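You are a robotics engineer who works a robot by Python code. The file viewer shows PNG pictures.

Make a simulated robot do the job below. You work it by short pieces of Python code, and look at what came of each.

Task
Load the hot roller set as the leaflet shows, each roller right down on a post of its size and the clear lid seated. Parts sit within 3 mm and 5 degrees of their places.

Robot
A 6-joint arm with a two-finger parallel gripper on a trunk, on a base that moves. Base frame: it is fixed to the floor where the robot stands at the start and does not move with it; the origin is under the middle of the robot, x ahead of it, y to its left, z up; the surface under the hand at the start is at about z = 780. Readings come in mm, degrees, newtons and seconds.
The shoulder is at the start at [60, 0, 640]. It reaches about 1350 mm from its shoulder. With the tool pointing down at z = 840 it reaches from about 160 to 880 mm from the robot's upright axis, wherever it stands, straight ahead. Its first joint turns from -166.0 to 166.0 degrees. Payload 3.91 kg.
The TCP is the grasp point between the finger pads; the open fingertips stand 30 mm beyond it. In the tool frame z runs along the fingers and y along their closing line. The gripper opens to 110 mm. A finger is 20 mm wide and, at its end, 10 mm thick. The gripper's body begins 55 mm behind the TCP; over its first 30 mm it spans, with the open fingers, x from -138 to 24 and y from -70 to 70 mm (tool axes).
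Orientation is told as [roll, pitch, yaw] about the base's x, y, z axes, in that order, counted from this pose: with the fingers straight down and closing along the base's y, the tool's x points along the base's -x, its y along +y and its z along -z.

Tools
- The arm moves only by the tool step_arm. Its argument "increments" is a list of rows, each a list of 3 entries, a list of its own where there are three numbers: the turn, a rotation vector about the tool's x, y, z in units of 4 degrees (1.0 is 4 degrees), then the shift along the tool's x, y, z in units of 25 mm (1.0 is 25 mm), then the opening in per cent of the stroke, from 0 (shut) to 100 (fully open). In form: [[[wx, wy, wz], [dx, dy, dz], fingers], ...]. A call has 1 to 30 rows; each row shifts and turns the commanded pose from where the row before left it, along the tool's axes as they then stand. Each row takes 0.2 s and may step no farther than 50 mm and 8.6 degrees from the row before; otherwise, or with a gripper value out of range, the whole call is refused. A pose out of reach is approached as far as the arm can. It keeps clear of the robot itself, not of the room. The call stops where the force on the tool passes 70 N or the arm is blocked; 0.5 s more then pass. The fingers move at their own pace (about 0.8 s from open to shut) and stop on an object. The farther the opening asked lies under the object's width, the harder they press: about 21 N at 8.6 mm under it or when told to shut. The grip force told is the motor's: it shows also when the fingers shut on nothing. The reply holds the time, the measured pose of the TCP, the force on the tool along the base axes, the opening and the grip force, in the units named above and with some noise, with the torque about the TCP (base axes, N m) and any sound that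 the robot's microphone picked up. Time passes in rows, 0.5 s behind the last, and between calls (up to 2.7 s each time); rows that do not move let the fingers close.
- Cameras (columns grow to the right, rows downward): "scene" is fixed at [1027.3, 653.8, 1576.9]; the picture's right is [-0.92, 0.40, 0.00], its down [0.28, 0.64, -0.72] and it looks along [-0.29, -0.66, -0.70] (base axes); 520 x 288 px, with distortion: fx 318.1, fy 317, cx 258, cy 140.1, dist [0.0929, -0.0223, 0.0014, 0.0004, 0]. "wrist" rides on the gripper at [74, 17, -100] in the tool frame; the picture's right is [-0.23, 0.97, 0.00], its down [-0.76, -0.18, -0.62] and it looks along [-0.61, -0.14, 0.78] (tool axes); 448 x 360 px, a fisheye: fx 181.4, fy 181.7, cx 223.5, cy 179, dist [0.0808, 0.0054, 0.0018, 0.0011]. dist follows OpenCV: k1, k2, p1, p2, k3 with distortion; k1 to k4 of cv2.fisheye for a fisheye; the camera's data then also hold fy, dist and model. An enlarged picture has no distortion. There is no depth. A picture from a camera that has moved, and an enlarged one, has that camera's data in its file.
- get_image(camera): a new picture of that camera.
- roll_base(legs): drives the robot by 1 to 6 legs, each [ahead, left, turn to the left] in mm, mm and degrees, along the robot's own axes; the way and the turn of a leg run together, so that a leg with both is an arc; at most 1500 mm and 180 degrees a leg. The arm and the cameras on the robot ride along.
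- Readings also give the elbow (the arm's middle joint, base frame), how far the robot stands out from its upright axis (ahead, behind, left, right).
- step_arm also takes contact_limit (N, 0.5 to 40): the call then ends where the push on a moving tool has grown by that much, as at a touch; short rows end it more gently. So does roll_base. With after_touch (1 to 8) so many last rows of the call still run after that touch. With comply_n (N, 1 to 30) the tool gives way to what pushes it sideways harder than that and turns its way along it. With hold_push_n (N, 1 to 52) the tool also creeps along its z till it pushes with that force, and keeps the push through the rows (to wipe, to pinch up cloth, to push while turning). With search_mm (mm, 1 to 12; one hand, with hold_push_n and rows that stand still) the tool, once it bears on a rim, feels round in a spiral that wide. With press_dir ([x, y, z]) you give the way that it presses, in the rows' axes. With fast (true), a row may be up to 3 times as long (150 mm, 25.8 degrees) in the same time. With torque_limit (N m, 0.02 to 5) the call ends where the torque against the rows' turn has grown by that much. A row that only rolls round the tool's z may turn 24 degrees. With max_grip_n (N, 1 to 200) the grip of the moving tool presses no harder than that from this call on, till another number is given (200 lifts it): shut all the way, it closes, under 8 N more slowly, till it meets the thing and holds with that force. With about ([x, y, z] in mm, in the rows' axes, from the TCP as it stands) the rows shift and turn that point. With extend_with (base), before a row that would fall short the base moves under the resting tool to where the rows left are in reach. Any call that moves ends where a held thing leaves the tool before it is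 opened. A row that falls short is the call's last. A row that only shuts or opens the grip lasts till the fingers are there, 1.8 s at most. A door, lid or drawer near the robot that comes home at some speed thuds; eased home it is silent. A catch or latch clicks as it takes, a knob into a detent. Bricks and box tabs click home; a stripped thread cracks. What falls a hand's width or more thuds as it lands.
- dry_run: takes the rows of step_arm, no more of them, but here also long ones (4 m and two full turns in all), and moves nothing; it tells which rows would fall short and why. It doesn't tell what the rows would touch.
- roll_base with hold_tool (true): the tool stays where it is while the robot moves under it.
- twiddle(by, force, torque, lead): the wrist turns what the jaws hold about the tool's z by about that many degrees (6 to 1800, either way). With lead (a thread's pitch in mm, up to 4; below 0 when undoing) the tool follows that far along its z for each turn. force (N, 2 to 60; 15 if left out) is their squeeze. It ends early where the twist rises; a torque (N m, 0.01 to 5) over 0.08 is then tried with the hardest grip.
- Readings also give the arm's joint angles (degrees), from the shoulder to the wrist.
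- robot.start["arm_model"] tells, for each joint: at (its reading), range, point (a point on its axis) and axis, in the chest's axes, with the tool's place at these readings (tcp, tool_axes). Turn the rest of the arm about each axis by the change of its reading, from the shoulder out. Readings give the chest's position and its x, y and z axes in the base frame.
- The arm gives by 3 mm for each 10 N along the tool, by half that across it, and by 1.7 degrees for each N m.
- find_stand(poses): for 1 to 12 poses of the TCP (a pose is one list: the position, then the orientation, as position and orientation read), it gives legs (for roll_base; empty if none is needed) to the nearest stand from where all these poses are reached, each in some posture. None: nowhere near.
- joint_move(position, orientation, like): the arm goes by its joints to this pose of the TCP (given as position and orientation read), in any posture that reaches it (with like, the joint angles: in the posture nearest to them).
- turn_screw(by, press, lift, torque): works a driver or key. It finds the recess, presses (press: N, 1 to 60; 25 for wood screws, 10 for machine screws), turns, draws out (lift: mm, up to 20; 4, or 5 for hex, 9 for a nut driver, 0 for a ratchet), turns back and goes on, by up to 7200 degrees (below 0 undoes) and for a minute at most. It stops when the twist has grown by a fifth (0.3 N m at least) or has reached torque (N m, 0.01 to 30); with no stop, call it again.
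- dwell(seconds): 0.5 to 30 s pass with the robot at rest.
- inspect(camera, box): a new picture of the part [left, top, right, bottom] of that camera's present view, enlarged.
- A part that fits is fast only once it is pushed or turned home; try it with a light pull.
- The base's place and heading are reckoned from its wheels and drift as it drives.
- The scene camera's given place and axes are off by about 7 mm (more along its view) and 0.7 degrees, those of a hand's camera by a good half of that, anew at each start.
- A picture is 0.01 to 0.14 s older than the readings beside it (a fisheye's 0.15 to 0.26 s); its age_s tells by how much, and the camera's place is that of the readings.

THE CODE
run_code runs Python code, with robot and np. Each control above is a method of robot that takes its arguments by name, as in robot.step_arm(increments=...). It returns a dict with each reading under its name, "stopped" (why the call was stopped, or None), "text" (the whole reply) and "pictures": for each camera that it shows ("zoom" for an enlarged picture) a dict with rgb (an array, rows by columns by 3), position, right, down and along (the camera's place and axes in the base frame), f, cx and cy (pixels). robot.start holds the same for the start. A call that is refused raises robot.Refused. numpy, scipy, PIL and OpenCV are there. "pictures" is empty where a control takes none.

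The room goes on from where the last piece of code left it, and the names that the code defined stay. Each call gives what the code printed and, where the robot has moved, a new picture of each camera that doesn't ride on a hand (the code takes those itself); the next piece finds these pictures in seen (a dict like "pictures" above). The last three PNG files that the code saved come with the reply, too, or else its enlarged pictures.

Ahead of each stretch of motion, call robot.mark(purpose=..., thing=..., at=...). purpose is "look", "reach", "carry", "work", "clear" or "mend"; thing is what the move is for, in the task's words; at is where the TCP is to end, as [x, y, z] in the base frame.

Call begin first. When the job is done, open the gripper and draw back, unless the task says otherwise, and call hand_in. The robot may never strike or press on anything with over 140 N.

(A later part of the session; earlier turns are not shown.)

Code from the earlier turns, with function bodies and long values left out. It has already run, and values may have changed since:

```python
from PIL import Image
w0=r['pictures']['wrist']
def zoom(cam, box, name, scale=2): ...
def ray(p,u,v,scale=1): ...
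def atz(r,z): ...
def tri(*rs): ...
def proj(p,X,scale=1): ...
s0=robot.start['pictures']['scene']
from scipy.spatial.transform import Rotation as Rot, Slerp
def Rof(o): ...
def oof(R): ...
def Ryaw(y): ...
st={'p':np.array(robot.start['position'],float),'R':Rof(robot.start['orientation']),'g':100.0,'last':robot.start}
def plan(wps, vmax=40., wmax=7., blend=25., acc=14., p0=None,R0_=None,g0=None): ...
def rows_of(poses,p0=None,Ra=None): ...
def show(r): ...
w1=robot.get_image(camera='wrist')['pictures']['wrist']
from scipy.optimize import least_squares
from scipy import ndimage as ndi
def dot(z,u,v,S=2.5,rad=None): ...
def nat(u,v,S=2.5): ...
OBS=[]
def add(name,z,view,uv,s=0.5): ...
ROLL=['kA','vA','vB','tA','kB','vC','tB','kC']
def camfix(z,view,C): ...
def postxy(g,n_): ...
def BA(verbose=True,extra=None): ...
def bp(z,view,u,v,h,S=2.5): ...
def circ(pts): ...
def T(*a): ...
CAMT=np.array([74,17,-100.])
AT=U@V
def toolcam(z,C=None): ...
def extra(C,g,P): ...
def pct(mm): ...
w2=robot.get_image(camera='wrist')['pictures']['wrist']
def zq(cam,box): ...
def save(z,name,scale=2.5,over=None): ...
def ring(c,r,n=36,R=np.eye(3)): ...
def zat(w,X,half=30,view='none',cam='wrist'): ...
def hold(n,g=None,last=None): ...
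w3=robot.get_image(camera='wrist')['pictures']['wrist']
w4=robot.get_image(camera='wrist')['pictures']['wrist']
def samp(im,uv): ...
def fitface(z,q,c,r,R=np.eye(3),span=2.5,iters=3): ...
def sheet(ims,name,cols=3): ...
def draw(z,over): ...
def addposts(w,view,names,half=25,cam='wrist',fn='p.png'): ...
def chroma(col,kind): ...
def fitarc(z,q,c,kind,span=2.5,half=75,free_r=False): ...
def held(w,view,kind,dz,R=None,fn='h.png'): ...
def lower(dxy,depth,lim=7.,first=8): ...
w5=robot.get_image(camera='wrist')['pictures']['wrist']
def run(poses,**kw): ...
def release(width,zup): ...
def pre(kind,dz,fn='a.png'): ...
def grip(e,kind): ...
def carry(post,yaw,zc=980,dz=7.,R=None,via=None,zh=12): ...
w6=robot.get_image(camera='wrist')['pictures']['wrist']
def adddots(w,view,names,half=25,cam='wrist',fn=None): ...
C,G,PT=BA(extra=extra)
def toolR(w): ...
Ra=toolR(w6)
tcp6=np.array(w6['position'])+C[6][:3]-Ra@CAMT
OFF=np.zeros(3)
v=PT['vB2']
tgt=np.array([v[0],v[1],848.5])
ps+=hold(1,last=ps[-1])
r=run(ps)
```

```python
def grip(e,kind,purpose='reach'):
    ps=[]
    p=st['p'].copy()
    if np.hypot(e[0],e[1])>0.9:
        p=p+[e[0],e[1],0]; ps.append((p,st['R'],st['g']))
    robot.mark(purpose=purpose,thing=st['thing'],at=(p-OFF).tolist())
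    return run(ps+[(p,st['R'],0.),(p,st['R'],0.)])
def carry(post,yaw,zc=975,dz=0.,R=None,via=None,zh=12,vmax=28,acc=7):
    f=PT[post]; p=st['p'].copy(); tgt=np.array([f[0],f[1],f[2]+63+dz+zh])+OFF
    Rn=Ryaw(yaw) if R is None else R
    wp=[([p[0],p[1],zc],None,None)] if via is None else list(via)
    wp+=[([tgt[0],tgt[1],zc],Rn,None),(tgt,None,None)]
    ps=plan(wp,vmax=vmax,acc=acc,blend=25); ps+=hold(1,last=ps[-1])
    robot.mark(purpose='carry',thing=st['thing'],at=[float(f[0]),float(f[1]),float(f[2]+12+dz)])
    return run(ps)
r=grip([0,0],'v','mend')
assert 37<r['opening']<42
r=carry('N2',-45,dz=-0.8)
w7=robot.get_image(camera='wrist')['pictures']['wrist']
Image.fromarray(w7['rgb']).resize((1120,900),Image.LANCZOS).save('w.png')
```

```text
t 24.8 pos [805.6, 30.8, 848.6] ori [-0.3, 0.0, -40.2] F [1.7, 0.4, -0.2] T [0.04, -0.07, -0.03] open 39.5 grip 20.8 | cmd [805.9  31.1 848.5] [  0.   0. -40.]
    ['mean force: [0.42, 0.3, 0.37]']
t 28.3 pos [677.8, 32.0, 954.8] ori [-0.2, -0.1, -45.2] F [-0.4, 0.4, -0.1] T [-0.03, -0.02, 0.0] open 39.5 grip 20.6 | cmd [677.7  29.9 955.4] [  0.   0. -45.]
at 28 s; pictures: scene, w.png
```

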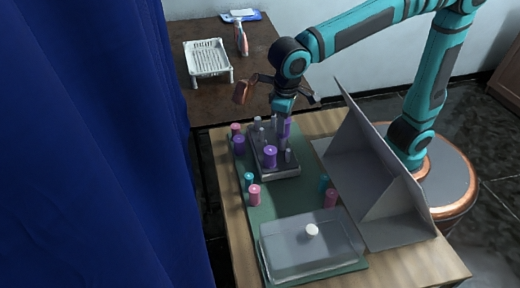

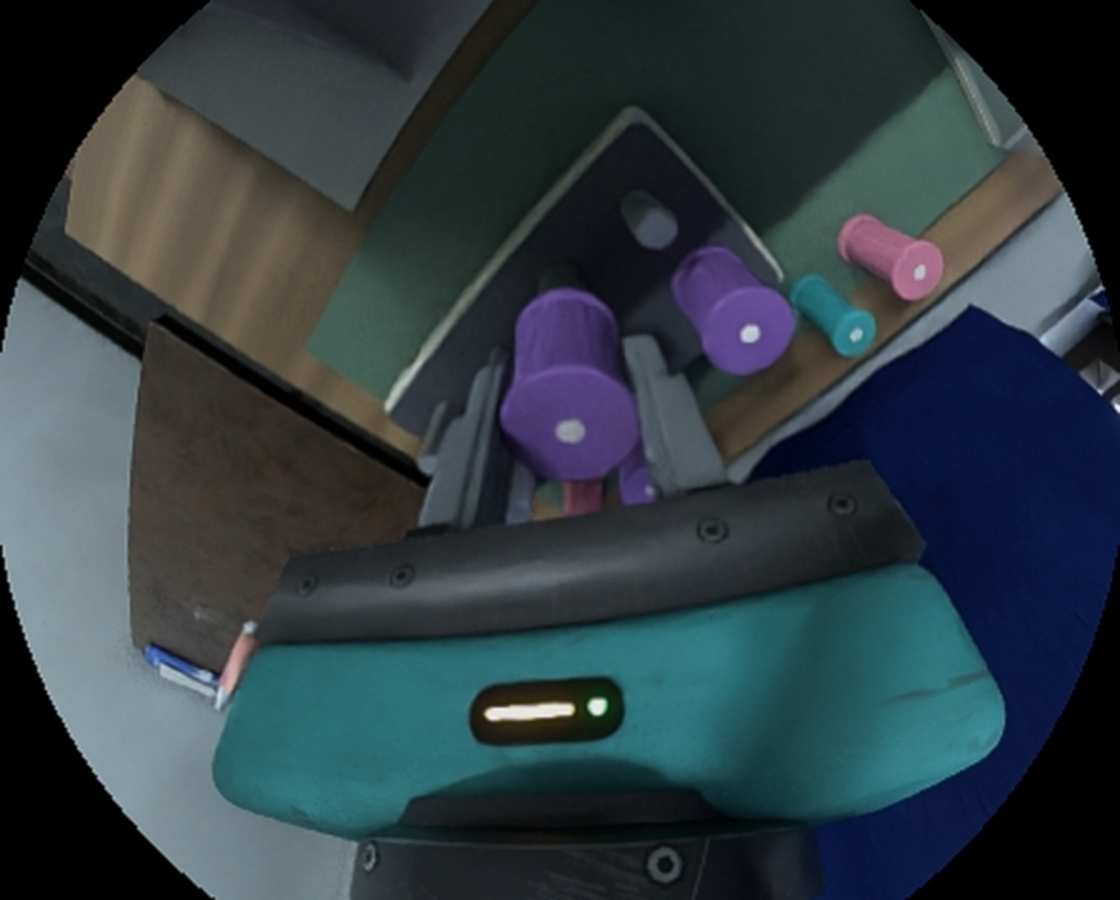

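```python
def locate(w,view,posts,dots):
    global C,G,PT
    addposts(w,view,posts); adddots(w,view,dots)
    C,G,PT=BA(False,extra=extra)
    with np.printoptions(precision=2): print('view',C[view],'grid',G)
locate(w7,7,['N3'],['sF3','kB','tA'])
tcp,top,bot=held(w7,7,'v',-0.8)
print('post-bottom',PT['N2']-bot)
```

```text
N3 [0.46 0.89 0.  ] 6.51 0.75
sF3 [1.08 0.9  0.  ] 4.02 1.0
kB [0.73 1.3  0.  ] 3.95 0.88
tA [0.82 1.11 0.  ] 3.97 0.88
view [-0.21 -0.62 -0.44 -0.02 -0.   -0.05] grid [700.76  -1.25 881.37  -9.78  53.9   55.87]
tcp [678.4   31.13 955.16] cmd-tcp [-0.72 -1.25  0.26] top [678.92  29.88 955.96] 4.03 1.0 bottom [678.71  30.17 892.96] 0.8292682926829268
post-bottom [ -0.9  -0.1 -11.6]
at 28 s; pictures: p.png, h.png
```

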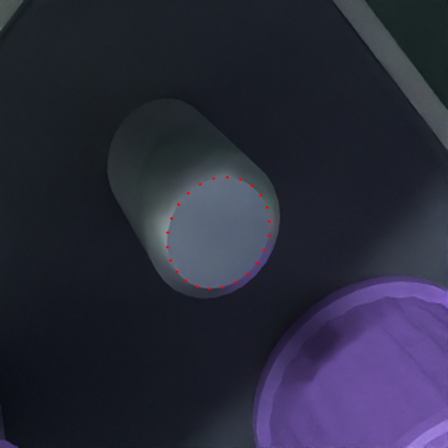

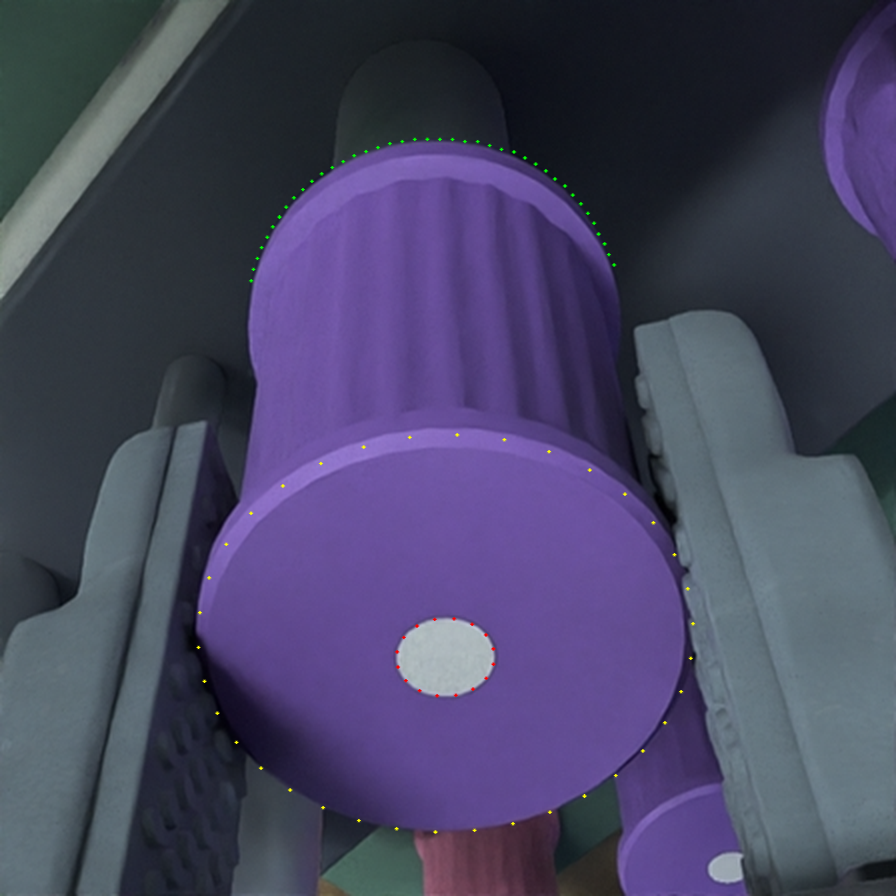

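```python
def seat(post,bot,dz,lim=7.):
    f=PT[post]; zexp=892.9+dz
    robot.mark(purpose='carry',thing=st['thing'],at=[float(f[0]),float(f[1]),float(zexp)])
    r=lower((f-bot)[:2],st['p'][2]-zexp+4,lim)
    w=robot.get_image(camera='wrist')['pictures']['wrist']
    zz_=((np.array(w['position'])-toolR(w)@CAMT)[2]+r['position'][2])/2
    print('z',round(zz_,1),'expected',zexp)
    return r['stopped'] is not None and 'force' in r['stopped'] and abs(zz_-zexp)<2.5 and r['grip_force']>10
def goto_pick(name,yaw,width,zc=945,R=None,zg=848.5):
    v=PT[name]; tgt=np.array([v[0],v[1],zg])+OFF; p=st['p'].copy()
    ps=plan([([p[0],p[1],zc],None,None),([tgt[0],tgt[1],zc],Ryaw(yaw) if R is None else R,pct(width)),(tgt,None,None)],vmax=30,acc=9,blend=16)
    ps+=hold(1,last=ps[-1])
    robot.mark(purpose='reach',thing=st['thing'],at=(tgt-OFF).tolist())
    return run(ps)
ok=seat('N2',bot,-0.8)
assert ok
release(51,948)
r=goto_pick('vA',-40,53,zc=948)
e=pre('v',-0.8)
```

```text
t 32.0 pos [677.3, 32.2, 892.2] ori [-0.2, -0.2, -45.2] F [-0.1, -0.2, 1.7] T [0.05, 0.0, -0.01] open 39.5 grip 20.8 | cmd [676.8  29.8 892.2] [  0.   0. -45.]
    ["stopped in row 15: the force on the tool changed by as much as was asked; the commanded pose now lies on the row's line, as far along as the tool got"]
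z 892.3 expected 892.1
t 32.9 pos [676.9, 31.9, 891.9] ori [-0.2, -0.1, -45.2] F [0.3, -0.4, 0.0] T [0.03, -0.02, 0.01] open 51.7 grip 0.0 | cmd [676.8  29.8 892.2] [  0.   0. -45.]
    ['mean force: [0.14, -0.22, 0.26]']
t 36.4 pos [795.3, -50.3, 848.5] ori [0.0, -0.2, -40.5] F [0.4, 0.3, -0.3] T [0.01, 0.0, 0.0] open 52.3 grip 0.0 | cmd [795.7 -50.8 848.5] [  0.   0. -40.]
roller top from TCP (base axes) [ 0.59 -0.52  0.8 ] 4.0 1.0 TCP cam [795.76 -49.39 848.3 ]
at 36 s; pictures: scene, a.png
```

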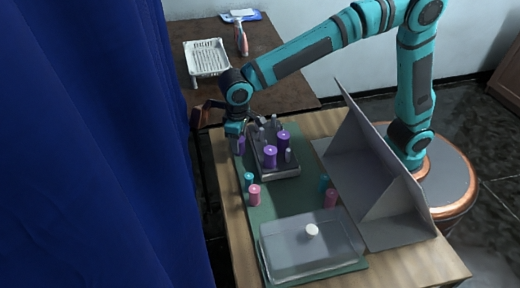

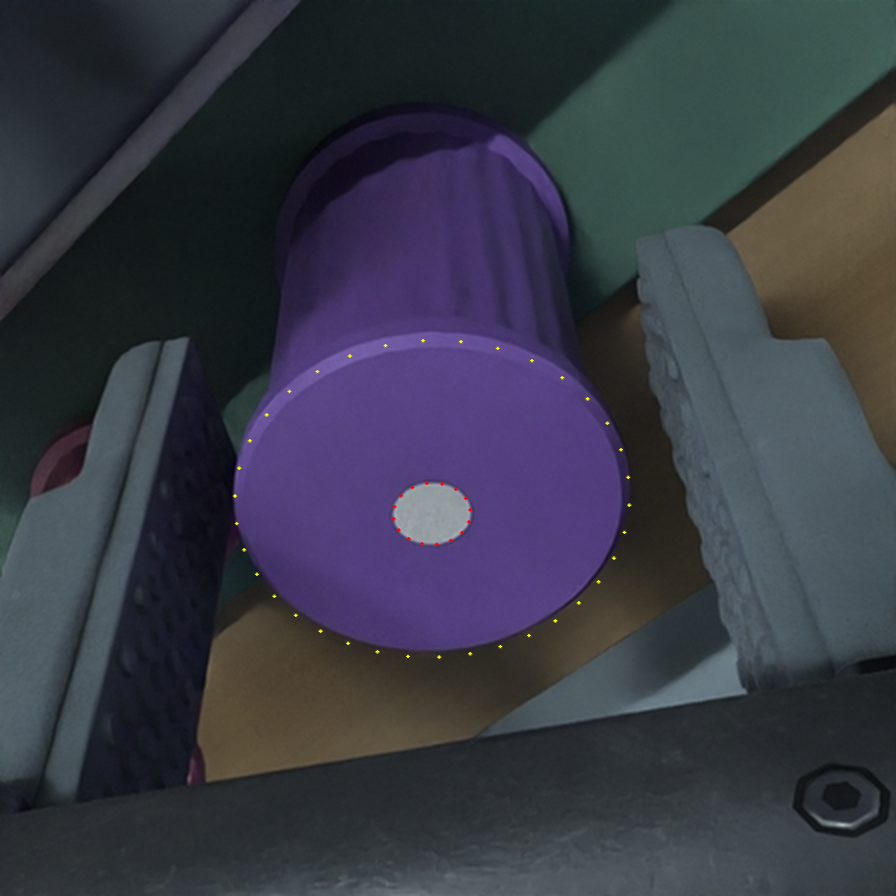

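```python
r=grip([0,0],'v')
assert 37<r['opening']<42
r=carry('F0',-50,dz=-0.8,zc=968)
assert r['stopped'] is None
w8=robot.get_image(camera='wrist')['pictures']['wrist']
Image.fromarray(w8['rgb']).resize((1120,900),Image.LANCZOS).save('w.png')
PT['sN2']=PT['N2']+[0,0,11.7]
adddots(s0,'s',['sN2'],22,'scene')
locate(w8,8,['N0','N1','F1','F2'],['sN2'])
tcp,top,bot=held(w8,8,'v',-0.8)
print('post-bottom',PT['F0']-bot,PT['sN2'],PT['N2'])
```

```text
t 37.2 pos [795.5, -49.9, 848.8] ori [-0.1, -0.2, -40.4] F [0.9, -0.1, 1.9] T [-0.01, -0.01, -0.01] open 39.5 grip 20.8 | cmd [795.7 -50.8 848.5] [  0.   0. -40.]
    ['mean force: [0.48, -0.08, 0.41]']
t 40.0 pos [714.2, -84.1, 955.0] ori [-0.4, -0.3, -50.1] F [-0.9, -0.2, -1.0] T [0.02, 0.01, -0.02] open 39.5 grip 21.2 | cmd [714.6 -85.7 955.6] [  0.   0. -50.]
sN2 [-0.63  0.21  0.  ] 3.93 0.9
N0 [0.46 0.14 0.  ] 6.42 0.98
N1 [ 0.45 -0.2   0.  ] 2.97 1.0
F1 [ 0.12 -0.16  0.  ] 6.43 0.9
F2 [ 0.08 -0.48  0.  ] 2.97 0.96
sN2 [0.11 0.07 0.  ] 3.97 0.79
view [-0.27  0.14  0.78  0.    0.    0.02] grid [700.81  -1.31 881.12  -9.77  53.91  55.89]
tcp [714.97 -84.18 956.18] cmd-tcp [-0.42 -1.49 -0.6 ] top [715.48 -85.67 956.98] 4.03 1.0 bottom [715.36 -85.24 893.98] 0.8292682926829268
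post-bottom [ -0.7  -0.5 -12.9] [677.5  30.5 893.2] [677.8  30.  881.1]
at 40 s; pictures: scene, w.png, p.png, h.png
```

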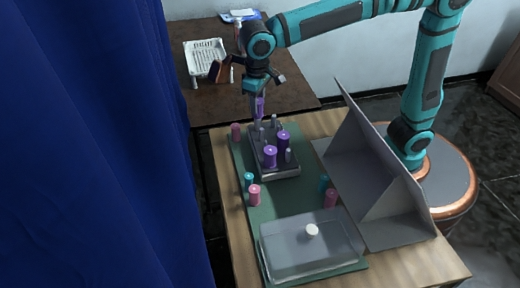

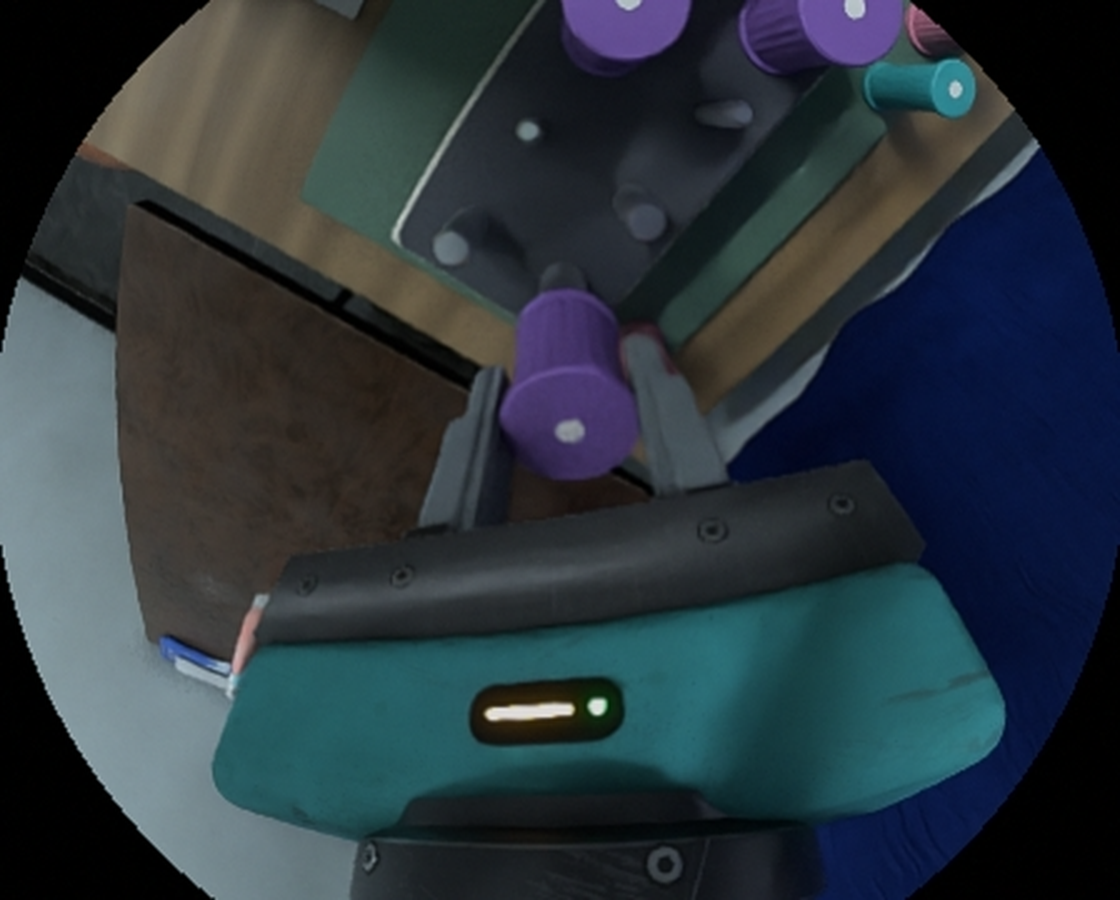

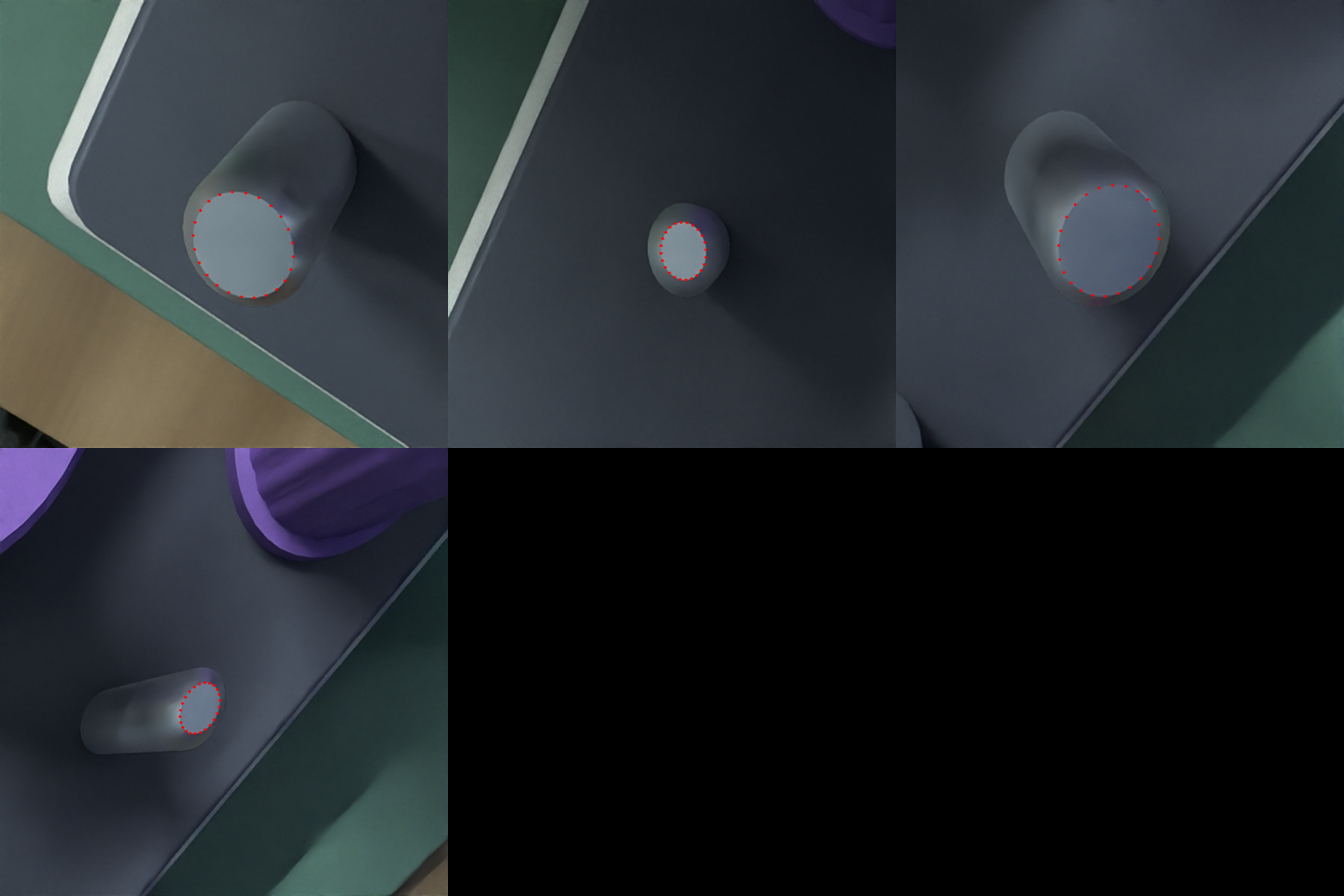

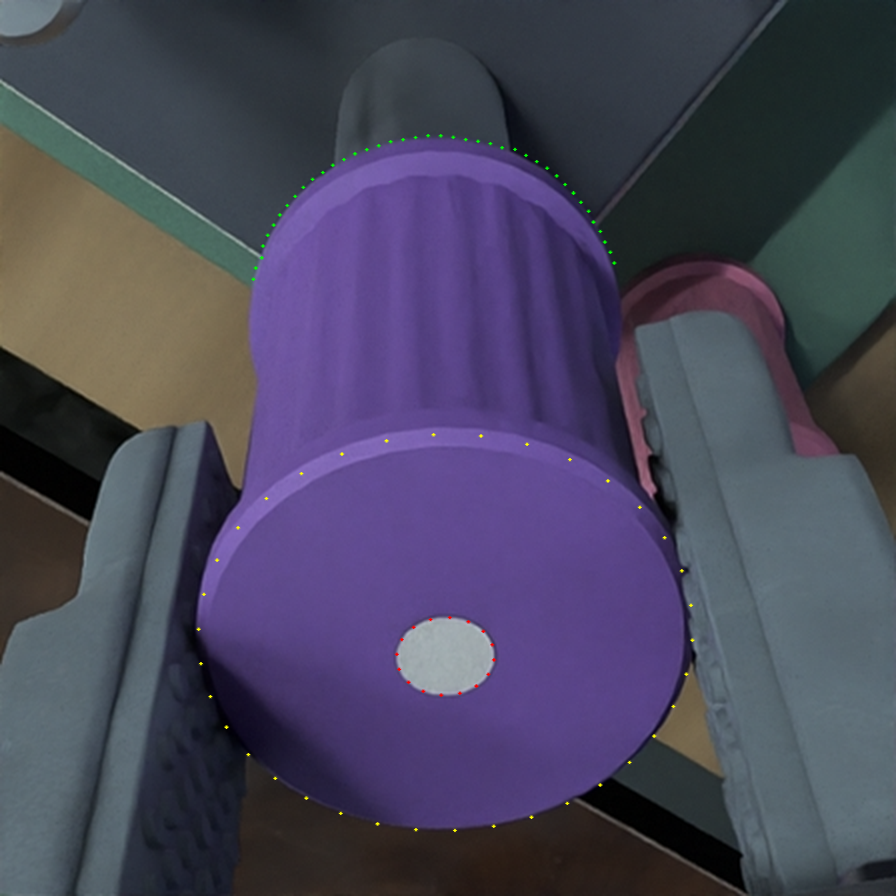

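```python
ok=seat('F0',bot,-0.8)
assert ok
release(51,942)
st['thing']='pink roller'
OFF=np.array([0.,-0.6,0.])
r=goto_pick('kA',-54.7,46,zc=942)
e=pre('k',-0.8)
```

```text
t 43.8 pos [714.8, -85.0, 893.1] ori [0.0, -0.1, -50.1] F [-0.3, -0.4, 1.9] T [-0.05, 0.01, 0.0] open 39.5 grip 20.7 | cmd [713.8 -86.2 893.1] [  0.   0. -50.]
    ["stopped in row 15: the force on the tool changed by as much as was asked; the commanded pose now lies on the row's line, as far along as the tool got"]
z 892.5 expected 892.1
t 44.4 pos [713.6, -83.8, 892.7] ori [-0.1, -0.1, -50.1] F [0.1, 0.5, 0.3] T [0.01, -0.02, -0.01] open 50.3 grip 0.1 | cmd [713.8 -86.2 893.1] [  0.   0. -50.]
    ['mean force: [-0.02, -0.39, 0.42]']
t 47.2 pos [784.5, -112.0, 846.5] ori [0.0, 0.0, -54.6] F [-0.9, -0.4, -0.2] T [-0.01, -0.02, 0.02] open 46.7 grip 0.1 | cmd [ 785.1 -113.2  848.5] [  0.    0.  -54.7]
roller top from TCP (base axes) [-0.14 -0.93  0.8 ] 4.0 1.0 TCP cam [ 785.79 -113.82  847.3 ]
at 47 s; pictures: scene, a.png
```

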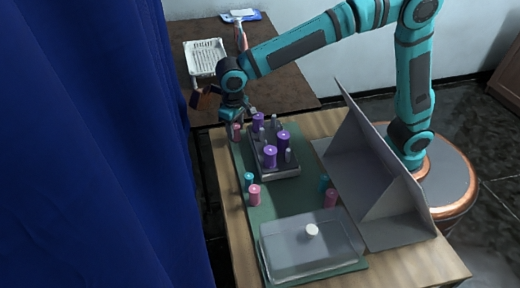

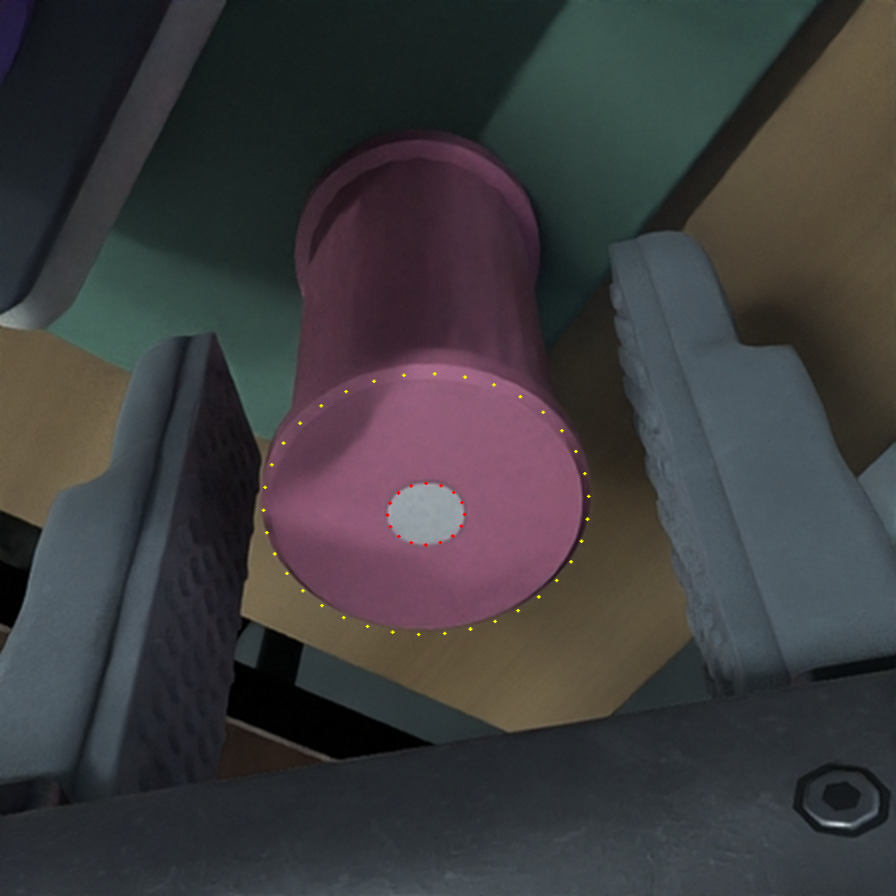

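```python
r=grip([0,0],'k')
assert 30<r['opening']<35
r=carry('N0',-54.7,dz=-0.8,zc=975)
assert r['stopped'] is None
w9=robot.get_image(camera='wrist')['pictures']['wrist']
Image.fromarray(w9['rgb']).resize((1120,900),Image.LANCZOS).save('w.png')
PT['sF0']=PT['F0']+[0,0,11.7]
locate(w9,9,['N1','F1','F2'],['sN2','sF3'])
tcp,top,bot=held(w9,9,'k',-0.8)
print('post-bottom',PT['N0']-bot)
```

```text
t 48.1 pos [784.5, -112.1, 846.5] ori [-0.1, 0.1, -54.7] F [0.4, -0.1, -0.1] T [0.0, 0.01, 0.02] open 32.7 grip 20.9 | cmd [ 785.1 -113.2  848.5] [  0.    0.  -54.7]
    ['mean force: [0.3, 0.25, -0.1]']
t 51.4 pos [660.3, -74.8, 954.7] ori [-0.1, 0.1, -54.7] F [0.0, -0.2, -1.0] T [-0.03, 0.01, -0.06] open 32.7 grip 21.0 | cmd [659.5 -76.9 955.3] [  0.    0.  -54.7]
N1 [-0.61 -0.43  0.  ] 2.99 1.0
F1 [-0.46 -0.49  0.  ] 6.52 0.85
F2 [-0.41 -0.37  0.  ] 3.05 0.85
sN2 [-0.61 -0.34  0.  ] 3.98 1.0
sF3 [-0.68 -0.33  0.  ] 3.96 0.79
view [ 0.49  0.28 -0.23  0.02 -0.   -0.  ] grid [700.69  -1.37 881.18  -9.78  53.93  55.93]
tcp [660.58 -75.74 955.07] cmd-tcp [-1.03 -1.13  0.25] top [660.97 -76.9  955.87] 4.06 1.0 bottom [660.26 -76.24 892.87] 0.8536585365853658
post-bottom [ -0.9  -0.1 -11.7]
at 51 s; pictures: scene, w.png, p.png, h.png
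```

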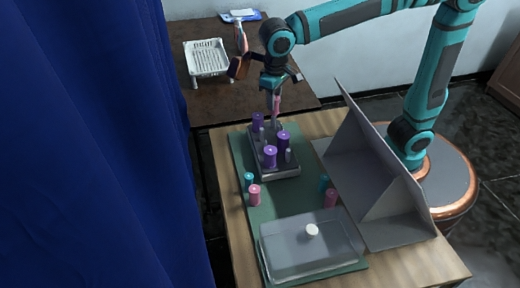

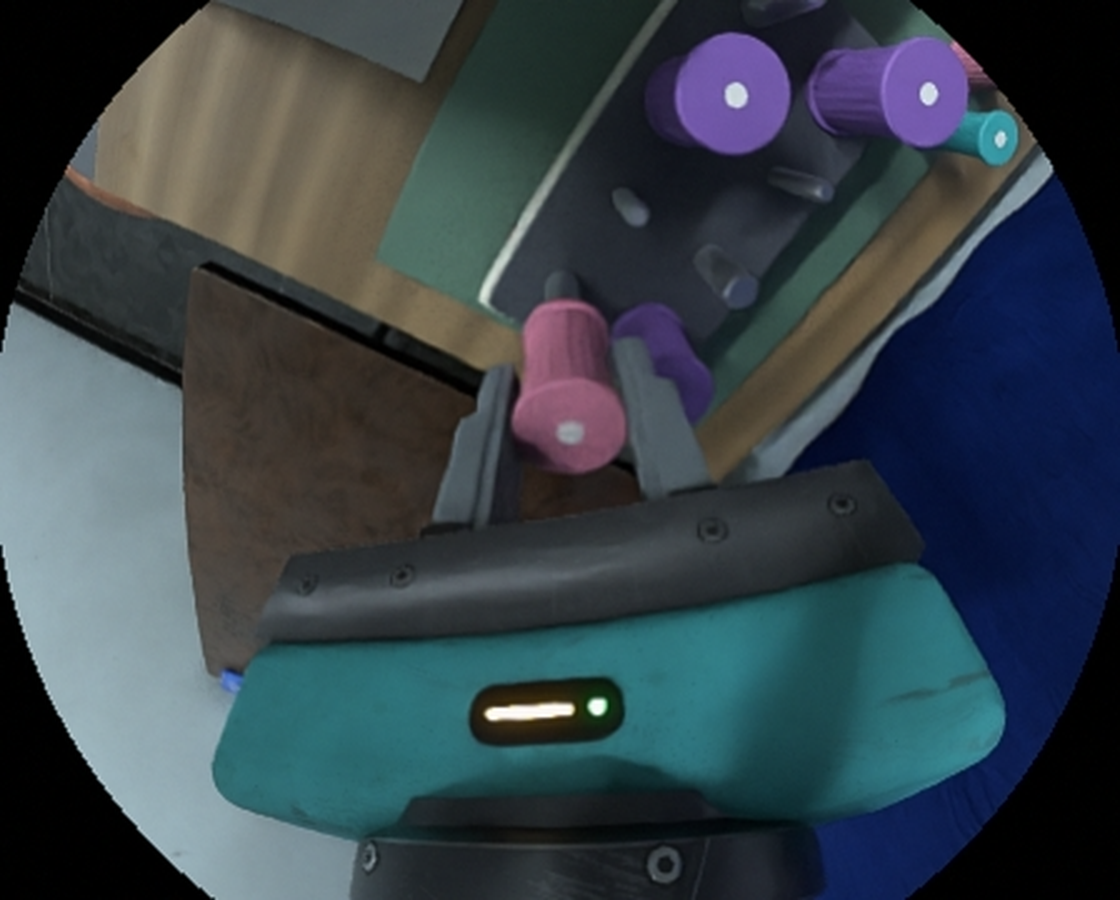

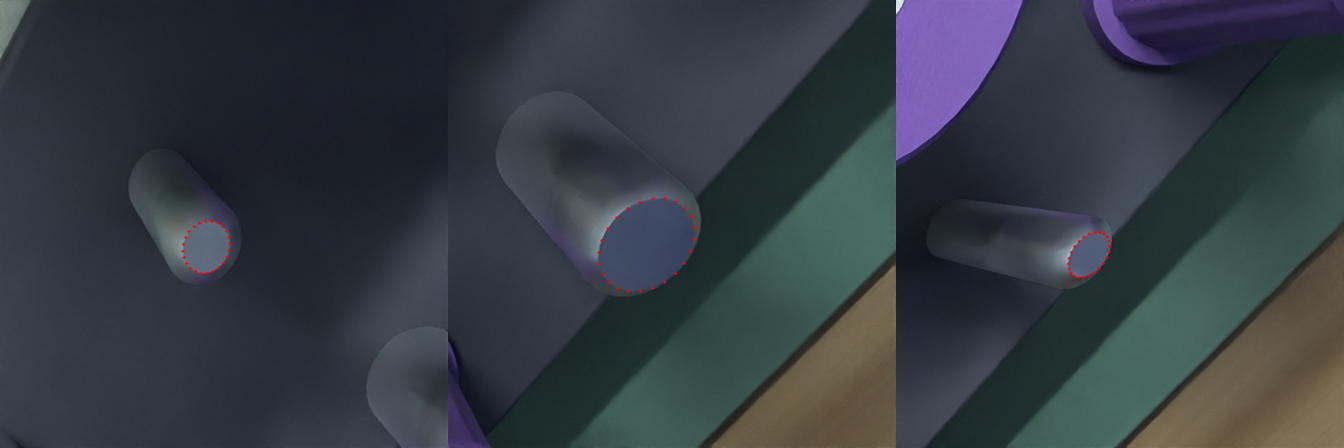

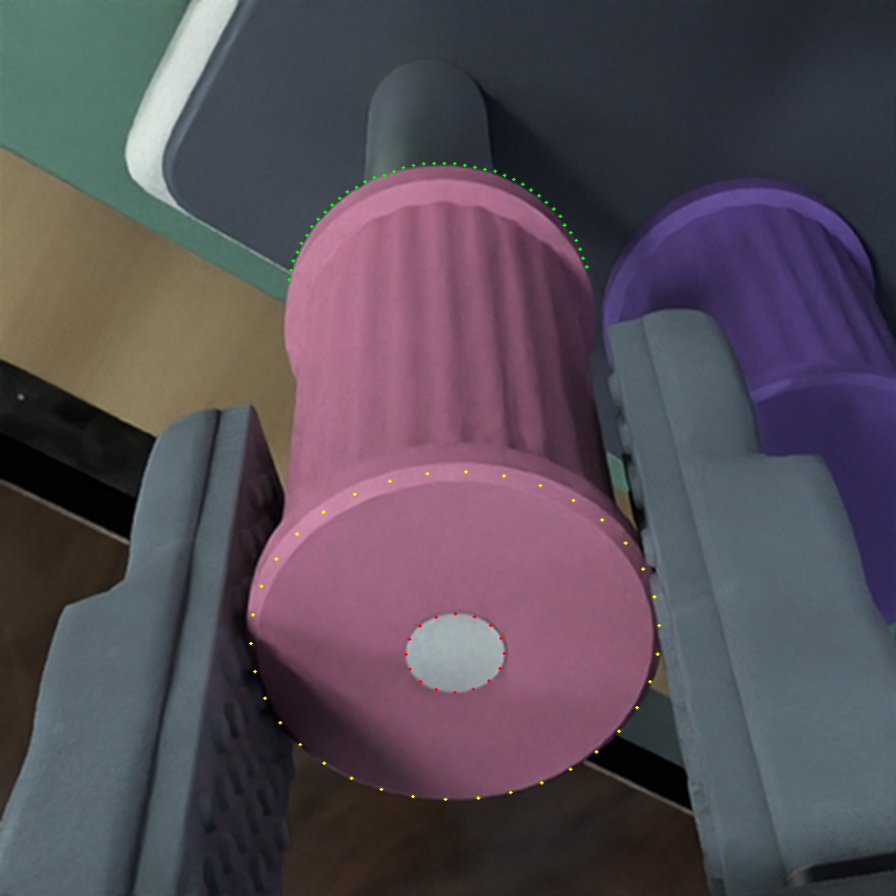

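```python
ok=seat('N0',bot+[-0.2,0.3,0],-1.8)
assert ok
release(42,948)
OFF=np.array([0.,-0.5,0.3])
r=goto_pick('kB',-54.7,46,zc=948)
e=pre('k',-0.8)
```

```text
t 55.0 pos [660.1, -75.6, 890.7] ori [-0.1, 0.1, -54.7] F [1.2, -0.1, 1.8] T [-0.04, -0.04, 0.01] open 32.7 grip 20.9 | cmd [658.9 -77.3 890.7] [  0.    0.  -54.7]
    ["stopped in row 16: the force on the tool changed by as much as was asked; the commanded pose now lies on the row's line, as far along as the tool got"]
z 890.9 expected 891.1
t 55.6 pos [660.1, -75.4, 890.4] ori [-0.1, 0.1, -54.7] F [0.1, 0.2, 0.3] T [-0.02, 0.02, 0.02] open 41.7 grip 0.1 | cmd [658.9 -77.3 890.7] [  0.    0.  -54.7]
    ['mean force: [-0.16, 0.04, 0.07]']
t 60.1 pos [828.4, 154.9, 847.4] ori [-0.5, -0.1, -54.6] F [0.0, 0.4, 0.4] T [-0.04, 0.0, 0.0] open 46.0 grip 0.1 | cmd [826.8 153.6 848.8] [  0.    0.  -54.7]
roller top from TCP (base axes) [-1.8  -1.31  0.8 ] 3.99 1.0 TCP cam [829.39 154.48 848.  ]
at 60 s; pictures: scene, a.png
```

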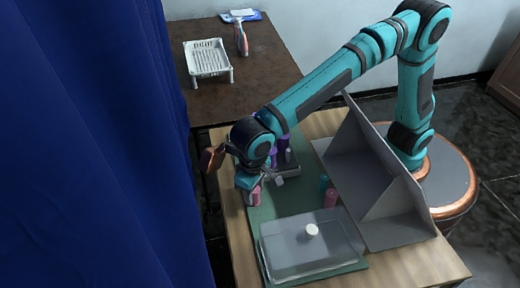

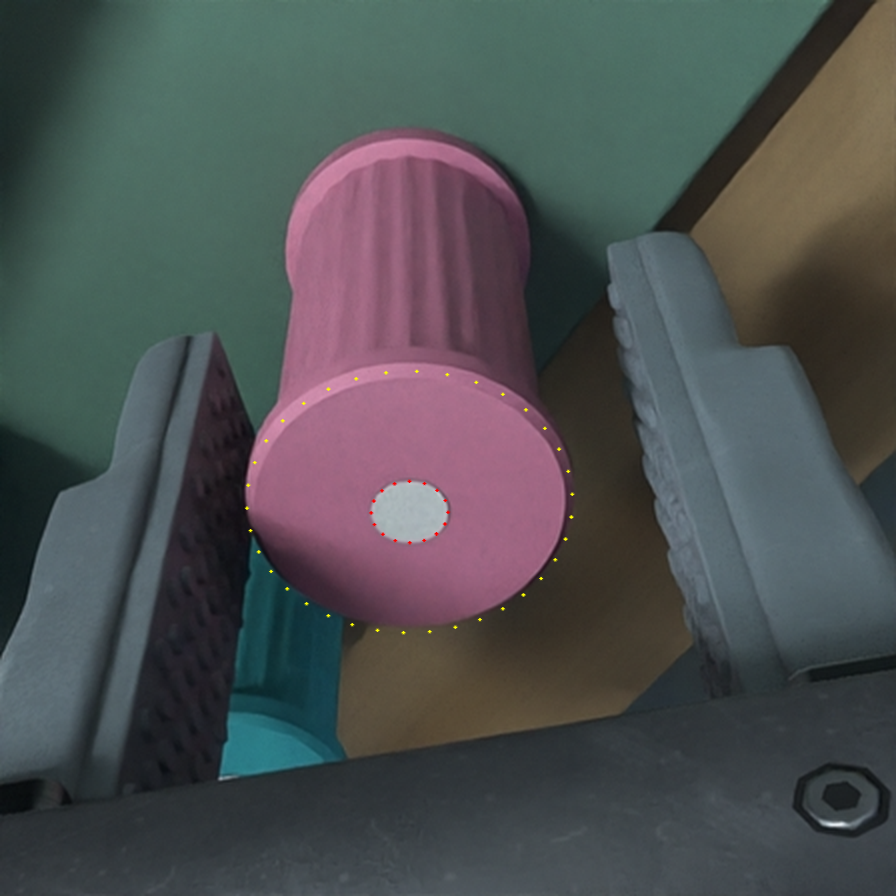

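```python
OFF=np.array([-1.3,-1.2,0.6])
r=grip(e,'k')
assert 30<r['opening']<35
r=carry('F1',-54.7,dz=-1.3,zc=975)
assert r['stopped'] is None
w10=robot.get_image(camera='wrist')['pictures']['wrist']
Image.fromarray(w10['rgb']).resize((1120,900),Image.LANCZOS).save('w.png')
locate(w10,10,['N1','F2','N3'],['sN2','sF3','tA'])
tcp,top,bot=held(w10,10,'k',-1.3)
print('post-bottom',PT['F1']-bot)
```

```text
t 61.2 pos [825.3, 153.3, 847.3] ori [-0.5, -0.1, -54.6] F [-0.1, 0.5, 0.2] T [0.02, 0.02, 0.0] open 32.3 grip 20.9 | cmd [825.  152.3 848.8] [  0.    0.  -54.7]
    ['mean force: [-0.37, -0.07, 0.72]']
t 65.5 pos [722.5, -33.1, 955.6] ori [-0.3, -0.1, -54.7] F [1.2, 0.2, -1.1] T [-0.04, 0.02, 0.03] open 32.3 grip 20.9 | cmd [722.4 -33.9 955.5] [  0.    0.  -54.7]
N1 [ 0.13 -0.41  0.  ] 3.02 1.0
F2 [0.66 0.01 0.  ] 3.03 0.96
N3 [0.32 0.45 0.  ] 6.5 0.75
sN2 [0.18 0.05 0.  ] 4.03 1.0
sF3 [0.68 0.49 0.  ] 4.02 1.0
tA [1.12 0.53 0.  ] 3.99 0.94
view [-0.24 -0.14 -1.13  0.02  0.01 -0.01] grid [700.75  -1.36 881.36  -9.78  53.93  55.92]
tcp [722.95 -32.36 955.57] cmd-tcp [-0.58 -1.54 -0.09] top [722.11 -32.16 956.87] 3.97 1.0 bottom [721.7  -32.04 893.87] 0.9512195121951219
post-bottom [  2.   -0.6 -12.5]
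at 66 s; pictures: scene, w.png, p.png, h.png
```

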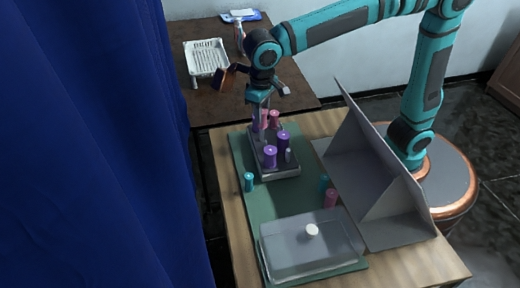

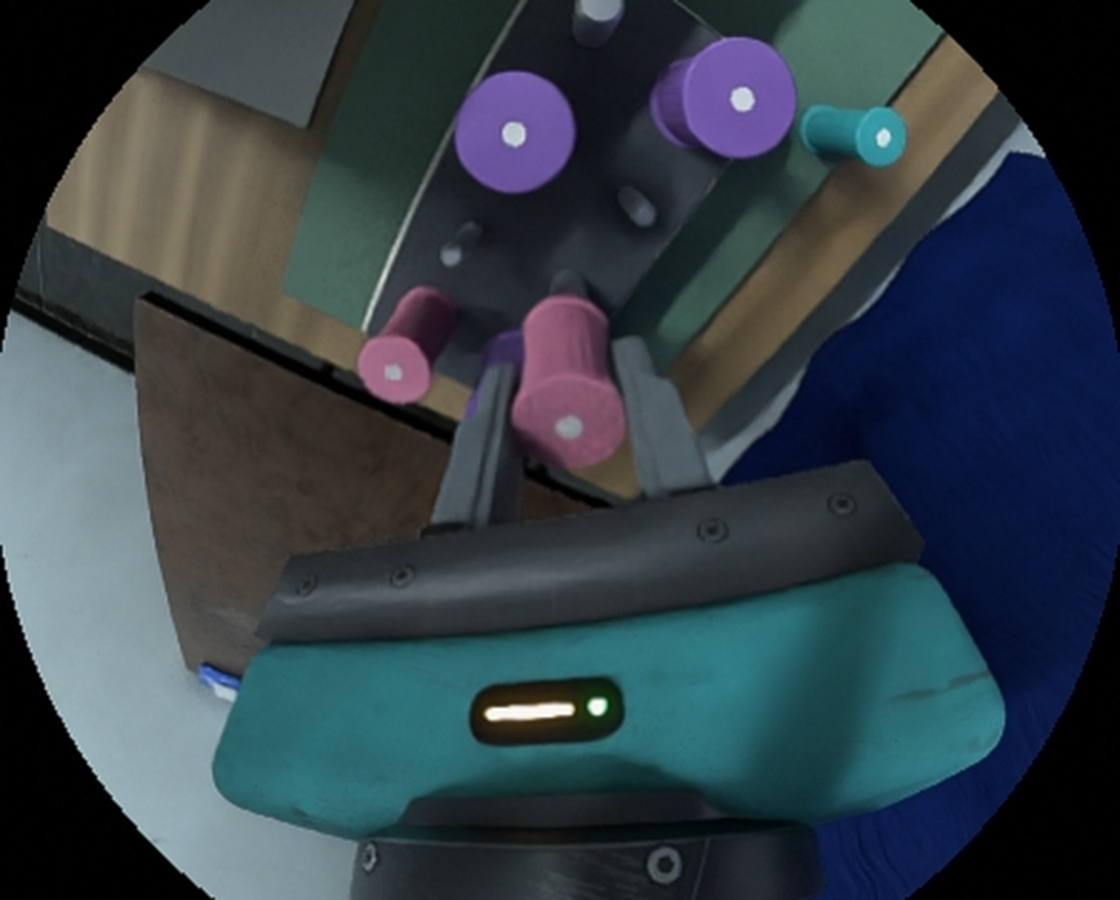

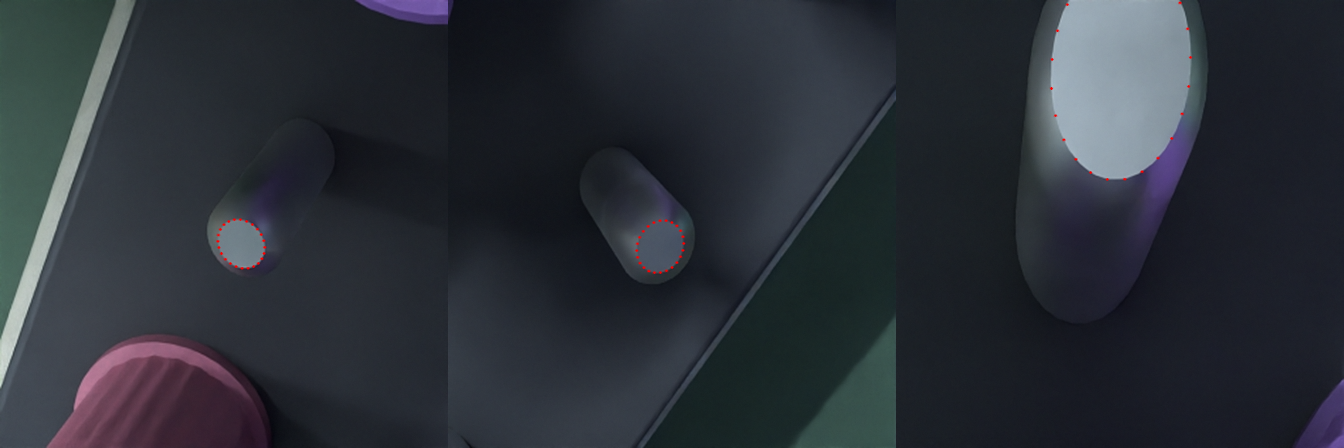

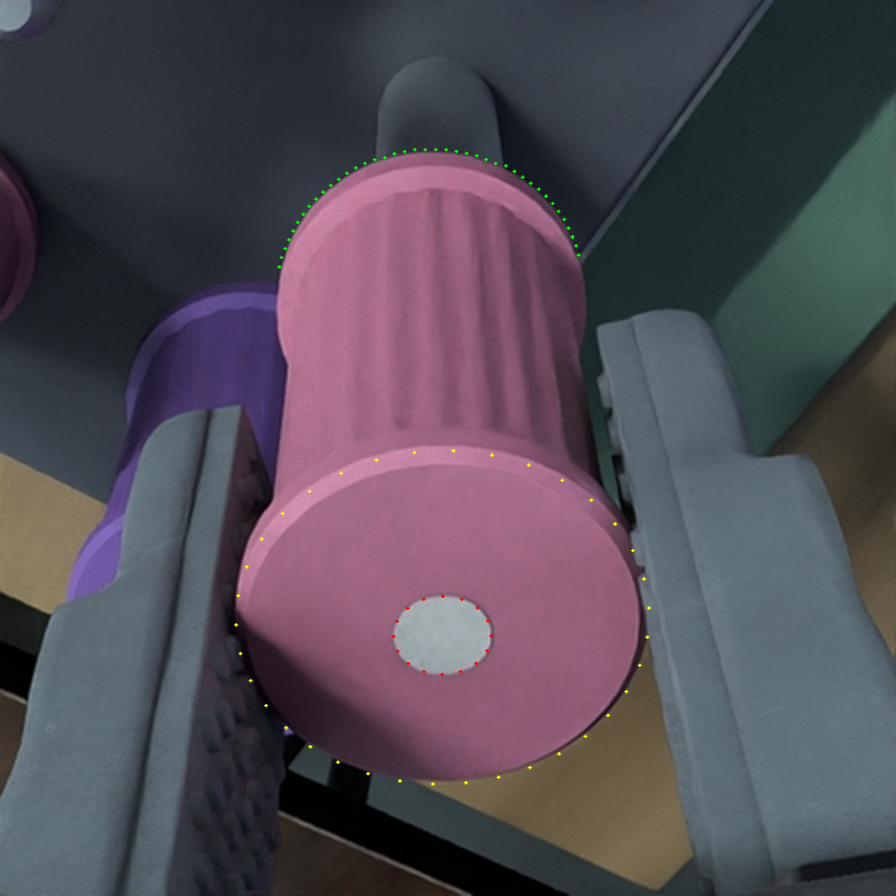

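```python
ok=seat('F1',bot,-1.3)
assert ok
release(42,948)
AM=robot.start['arm_model']
def FK(q,chest=None):
    last=st['last']; cp=np.array(last['chest position']); ca=np.array(last['chest axes']).T
    Rm=np.eye(3); t=np.zeros(3); pts=[]; axs=[]
    for i in range(7):
        p=np.array(AM['point'][i]); a=np.array(AM['axis'][i])
        pts.append(cp+ca@(Rm@p+t)); axs.append(ca@Rm@a)
        if np.linalg.norm(a)<.5: continue
        Ri=Rot.from_rotvec(a/np.linalg.norm(a)*np.radians(q[i]-AM['at'][i])).as_matrix()
        t=t+Rm@(p-Ri@p); Rm=Rm@Ri
    return cp+ca@(Rm@np.array(AM['tcp'])+t), ca@Rm@np.array(AM['tool_axes']).T, np.array(pts), np.array(axs)
def IK(p,R,q0):
    idx=[0,1,3,4,5,6]
    def f(x):
        q=np.zeros(7); q[idx]=x; a,B,_,_=FK(q)
        return np.r_[a-p,Rot.from_matrix(B.T@R).as_rotvec()*200]
    s=least_squares(f,np.array(q0)[idx]); q=np.zeros(7); q[idx]=s.x; return q
q=st['last']['joint angles']; a,B,pts,axs=FK(q); print(a,st['last']['position'],pts)
zK3=zq('scene',[230,0,460,140]); qs=camfix(zK3,'s',C)
line=np.array([pts[4]+(pts[5]-pts[4])*t for t in np.linspace(0,1,9)])
side=np.cross(axs[4],line[6]-qs['position']); side/=np.linalg.norm(side)
save(zK3,'a.png',over=[(proj(qs,line),(255,0,0)),(proj(qs,line+50*side),(255,255,0)),(proj(qs,line-50*side),(255,255,0)),(proj(qs,[PT['lt0'],PT['lt1']]),(0,255,0))])
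def segd(a,b,c,d):
    A=a+np.outer(np.linspace(0,1,150),b-a); Bc=c+np.outer(np.linspace(0,1,150),d-c)
    D=np.linalg.norm(A[:,None]-Bc[None],axis=2); i=np.unravel_index(D.argmin(),D.shape)
    return D.min(), np.linalg.norm(A[i[0]]-b)
def Rtilt(yaw,tilt): return Rof([0,tilt,yaw])
for n_ in ['kC','tB']:
    for tilt in (0,10,15,20,25,30):
        R=Rtilt(-9.8,tilt); p=np.array([*PT[n_][:2],852]); qq=IK(p,R,q); a,B,pts,axs=FK(qq)
        print(n_,tilt,qq,'wrist',pts[5],'forearm-edge',np.round(segd(pts[4],pts[5],PT['lt0'],PT['lt1'])),'cam',p+R@CAMT,'copper',p+R@[-138,0,-55])
```

```text
t 69.2 pos [723.4, -33.3, 892.7] ori [-0.3, -0.1, -54.7] F [-0.5, -1.2, 1.9] T [-0.01, -0.02, -0.03] open 32.3 grip 21.0 | cmd [724.4 -34.5 893.3] [  0.    0.  -54.7]
    ["stopped in row 15: the force on the tool changed by as much as was asked; the commanded pose now lies on the row's line, as far along as the tool got"]
z 892.4 expected 891.6
t 69.8 pos [725.4, -32.0, 891.7] ori [-0.3, -0.1, -54.7] F [0.6, -0.1, -0.7] T [0.03, 0.05, 0.01] open 41.8 grip 0.1 | cmd [724.4 -34.5 893.3] [  0.    0.  -54.7]
    ['mean force: [0.26, -0.38, 0.46]']
[723.3 -31.7 892.8] [725.4, -32.0, 891.7] [[  61.1    0.3  489.2]
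 [  61.3    0.4  639.2]
 [  86.    -0.7  815.3]
 [ 189.2   -5.4 1219.9]
 [ 369.8  -13.9 1210.8]
 [ 724.   -30.6 1097.8]
 [ 723.8  -31.  1027.8]]
kC 0 [-23.6   5.6   0.  106.9  -0.   67.4  33.4] wrist [ 636.5  251.2 1057. ] forearm-edge [52. 87.] cam [566.4 280.5 952. ] copper [772.5 227.7 907. ]
kC 10 [-21.8   8.5   0.  103.8   5.4  76.3  30. ] wrist [ 671.6  245.1 1053.9] forearm-edge [ 63. 125.] cam [584.7 277.4 963.3] copper [779.8 226.4 882.2]
kC 15 [-21.1   9.9   0.  102.3   7.7  80.7  28.8] wrist [ 688.8  242.1 1050. ] forearm-edge [ 67. 142.] cam [594.4 275.7 967.7] copper [781.8 226.  869.4]
kC 20 [-20.3  11.4   0.  100.9   9.9  85.1  27.8] wrist [ 705.6  239.2 1044.6] forearm-edge [ 69. 162.] cam [604.5 273.9 971.3] copper [782.8 225.9 856.5]
kC 25 [-19.7  13.    0.   99.7  12.   89.4  27. ] wrist [ 721.9  236.4 1037.8] forearm-edge [ 71. 180.] cam [614.9 272.1 973.9] copper [782.6 225.9 843.5]
kC 30 [-19.   14.5   0.   98.5  14.   93.7  26.4] wrist [ 737.5  233.7 1029.5] forearm-edge [ 71. 200.] cam [625.5 270.3 975.6] copper [781.3 226.1 830.6]
tB 0 [-19.    2.6   0.  110.4  -0.   66.9  28.8] wrist [ 624.3  194.4 1057. ] forearm-edge [50. 80.] cam [554.2 223.8 952. ] copper [760.2 170.9 907. ]
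tB 10 [-17.4   5.6   0.  107.2   4.7  76.   25.8] wrist [ 659.3  188.4 1053.9] forearm-edge [ 61. 115.] cam [572.4 220.6 963.3] copper [767.6 169.7 882.2]
tB 15 [-16.7   7.2   0.  105.8   6.7  80.5  24.6] wrist [ 676.6  185.4 1050. ] forearm-edge [ 65. 135.] cam [582.2 218.9 967.7] copper [769.6 169.3 869.4]
tB 20 [-16.1   8.8   0.  104.4   8.6  85.   23.7] wrist [ 693.4  182.5 1044.6] forearm-edge [ 68. 152.] cam [592.3 217.2 971.3] copper [770.6 169.2 856.5]
tB 25 [-15.5  10.3   0.  103.1  10.4  89.3  23. ] wrist [ 709.6  179.7 1037.8] forearm-edge [ 69. 172.] cam [602.7 215.4 973.9] copper [770.4 169.2 843.5]
tB 30 [-14.9  11.9   0.  102.   12.1  93.6  22.5] wrist [ 725.3  177.  1029.5] forearm-edge [ 70. 190.] cam [613.2 213.6 975.6] copper [769.1 169.4 830.6]
at 70 s; pictures: scene, a.png
```

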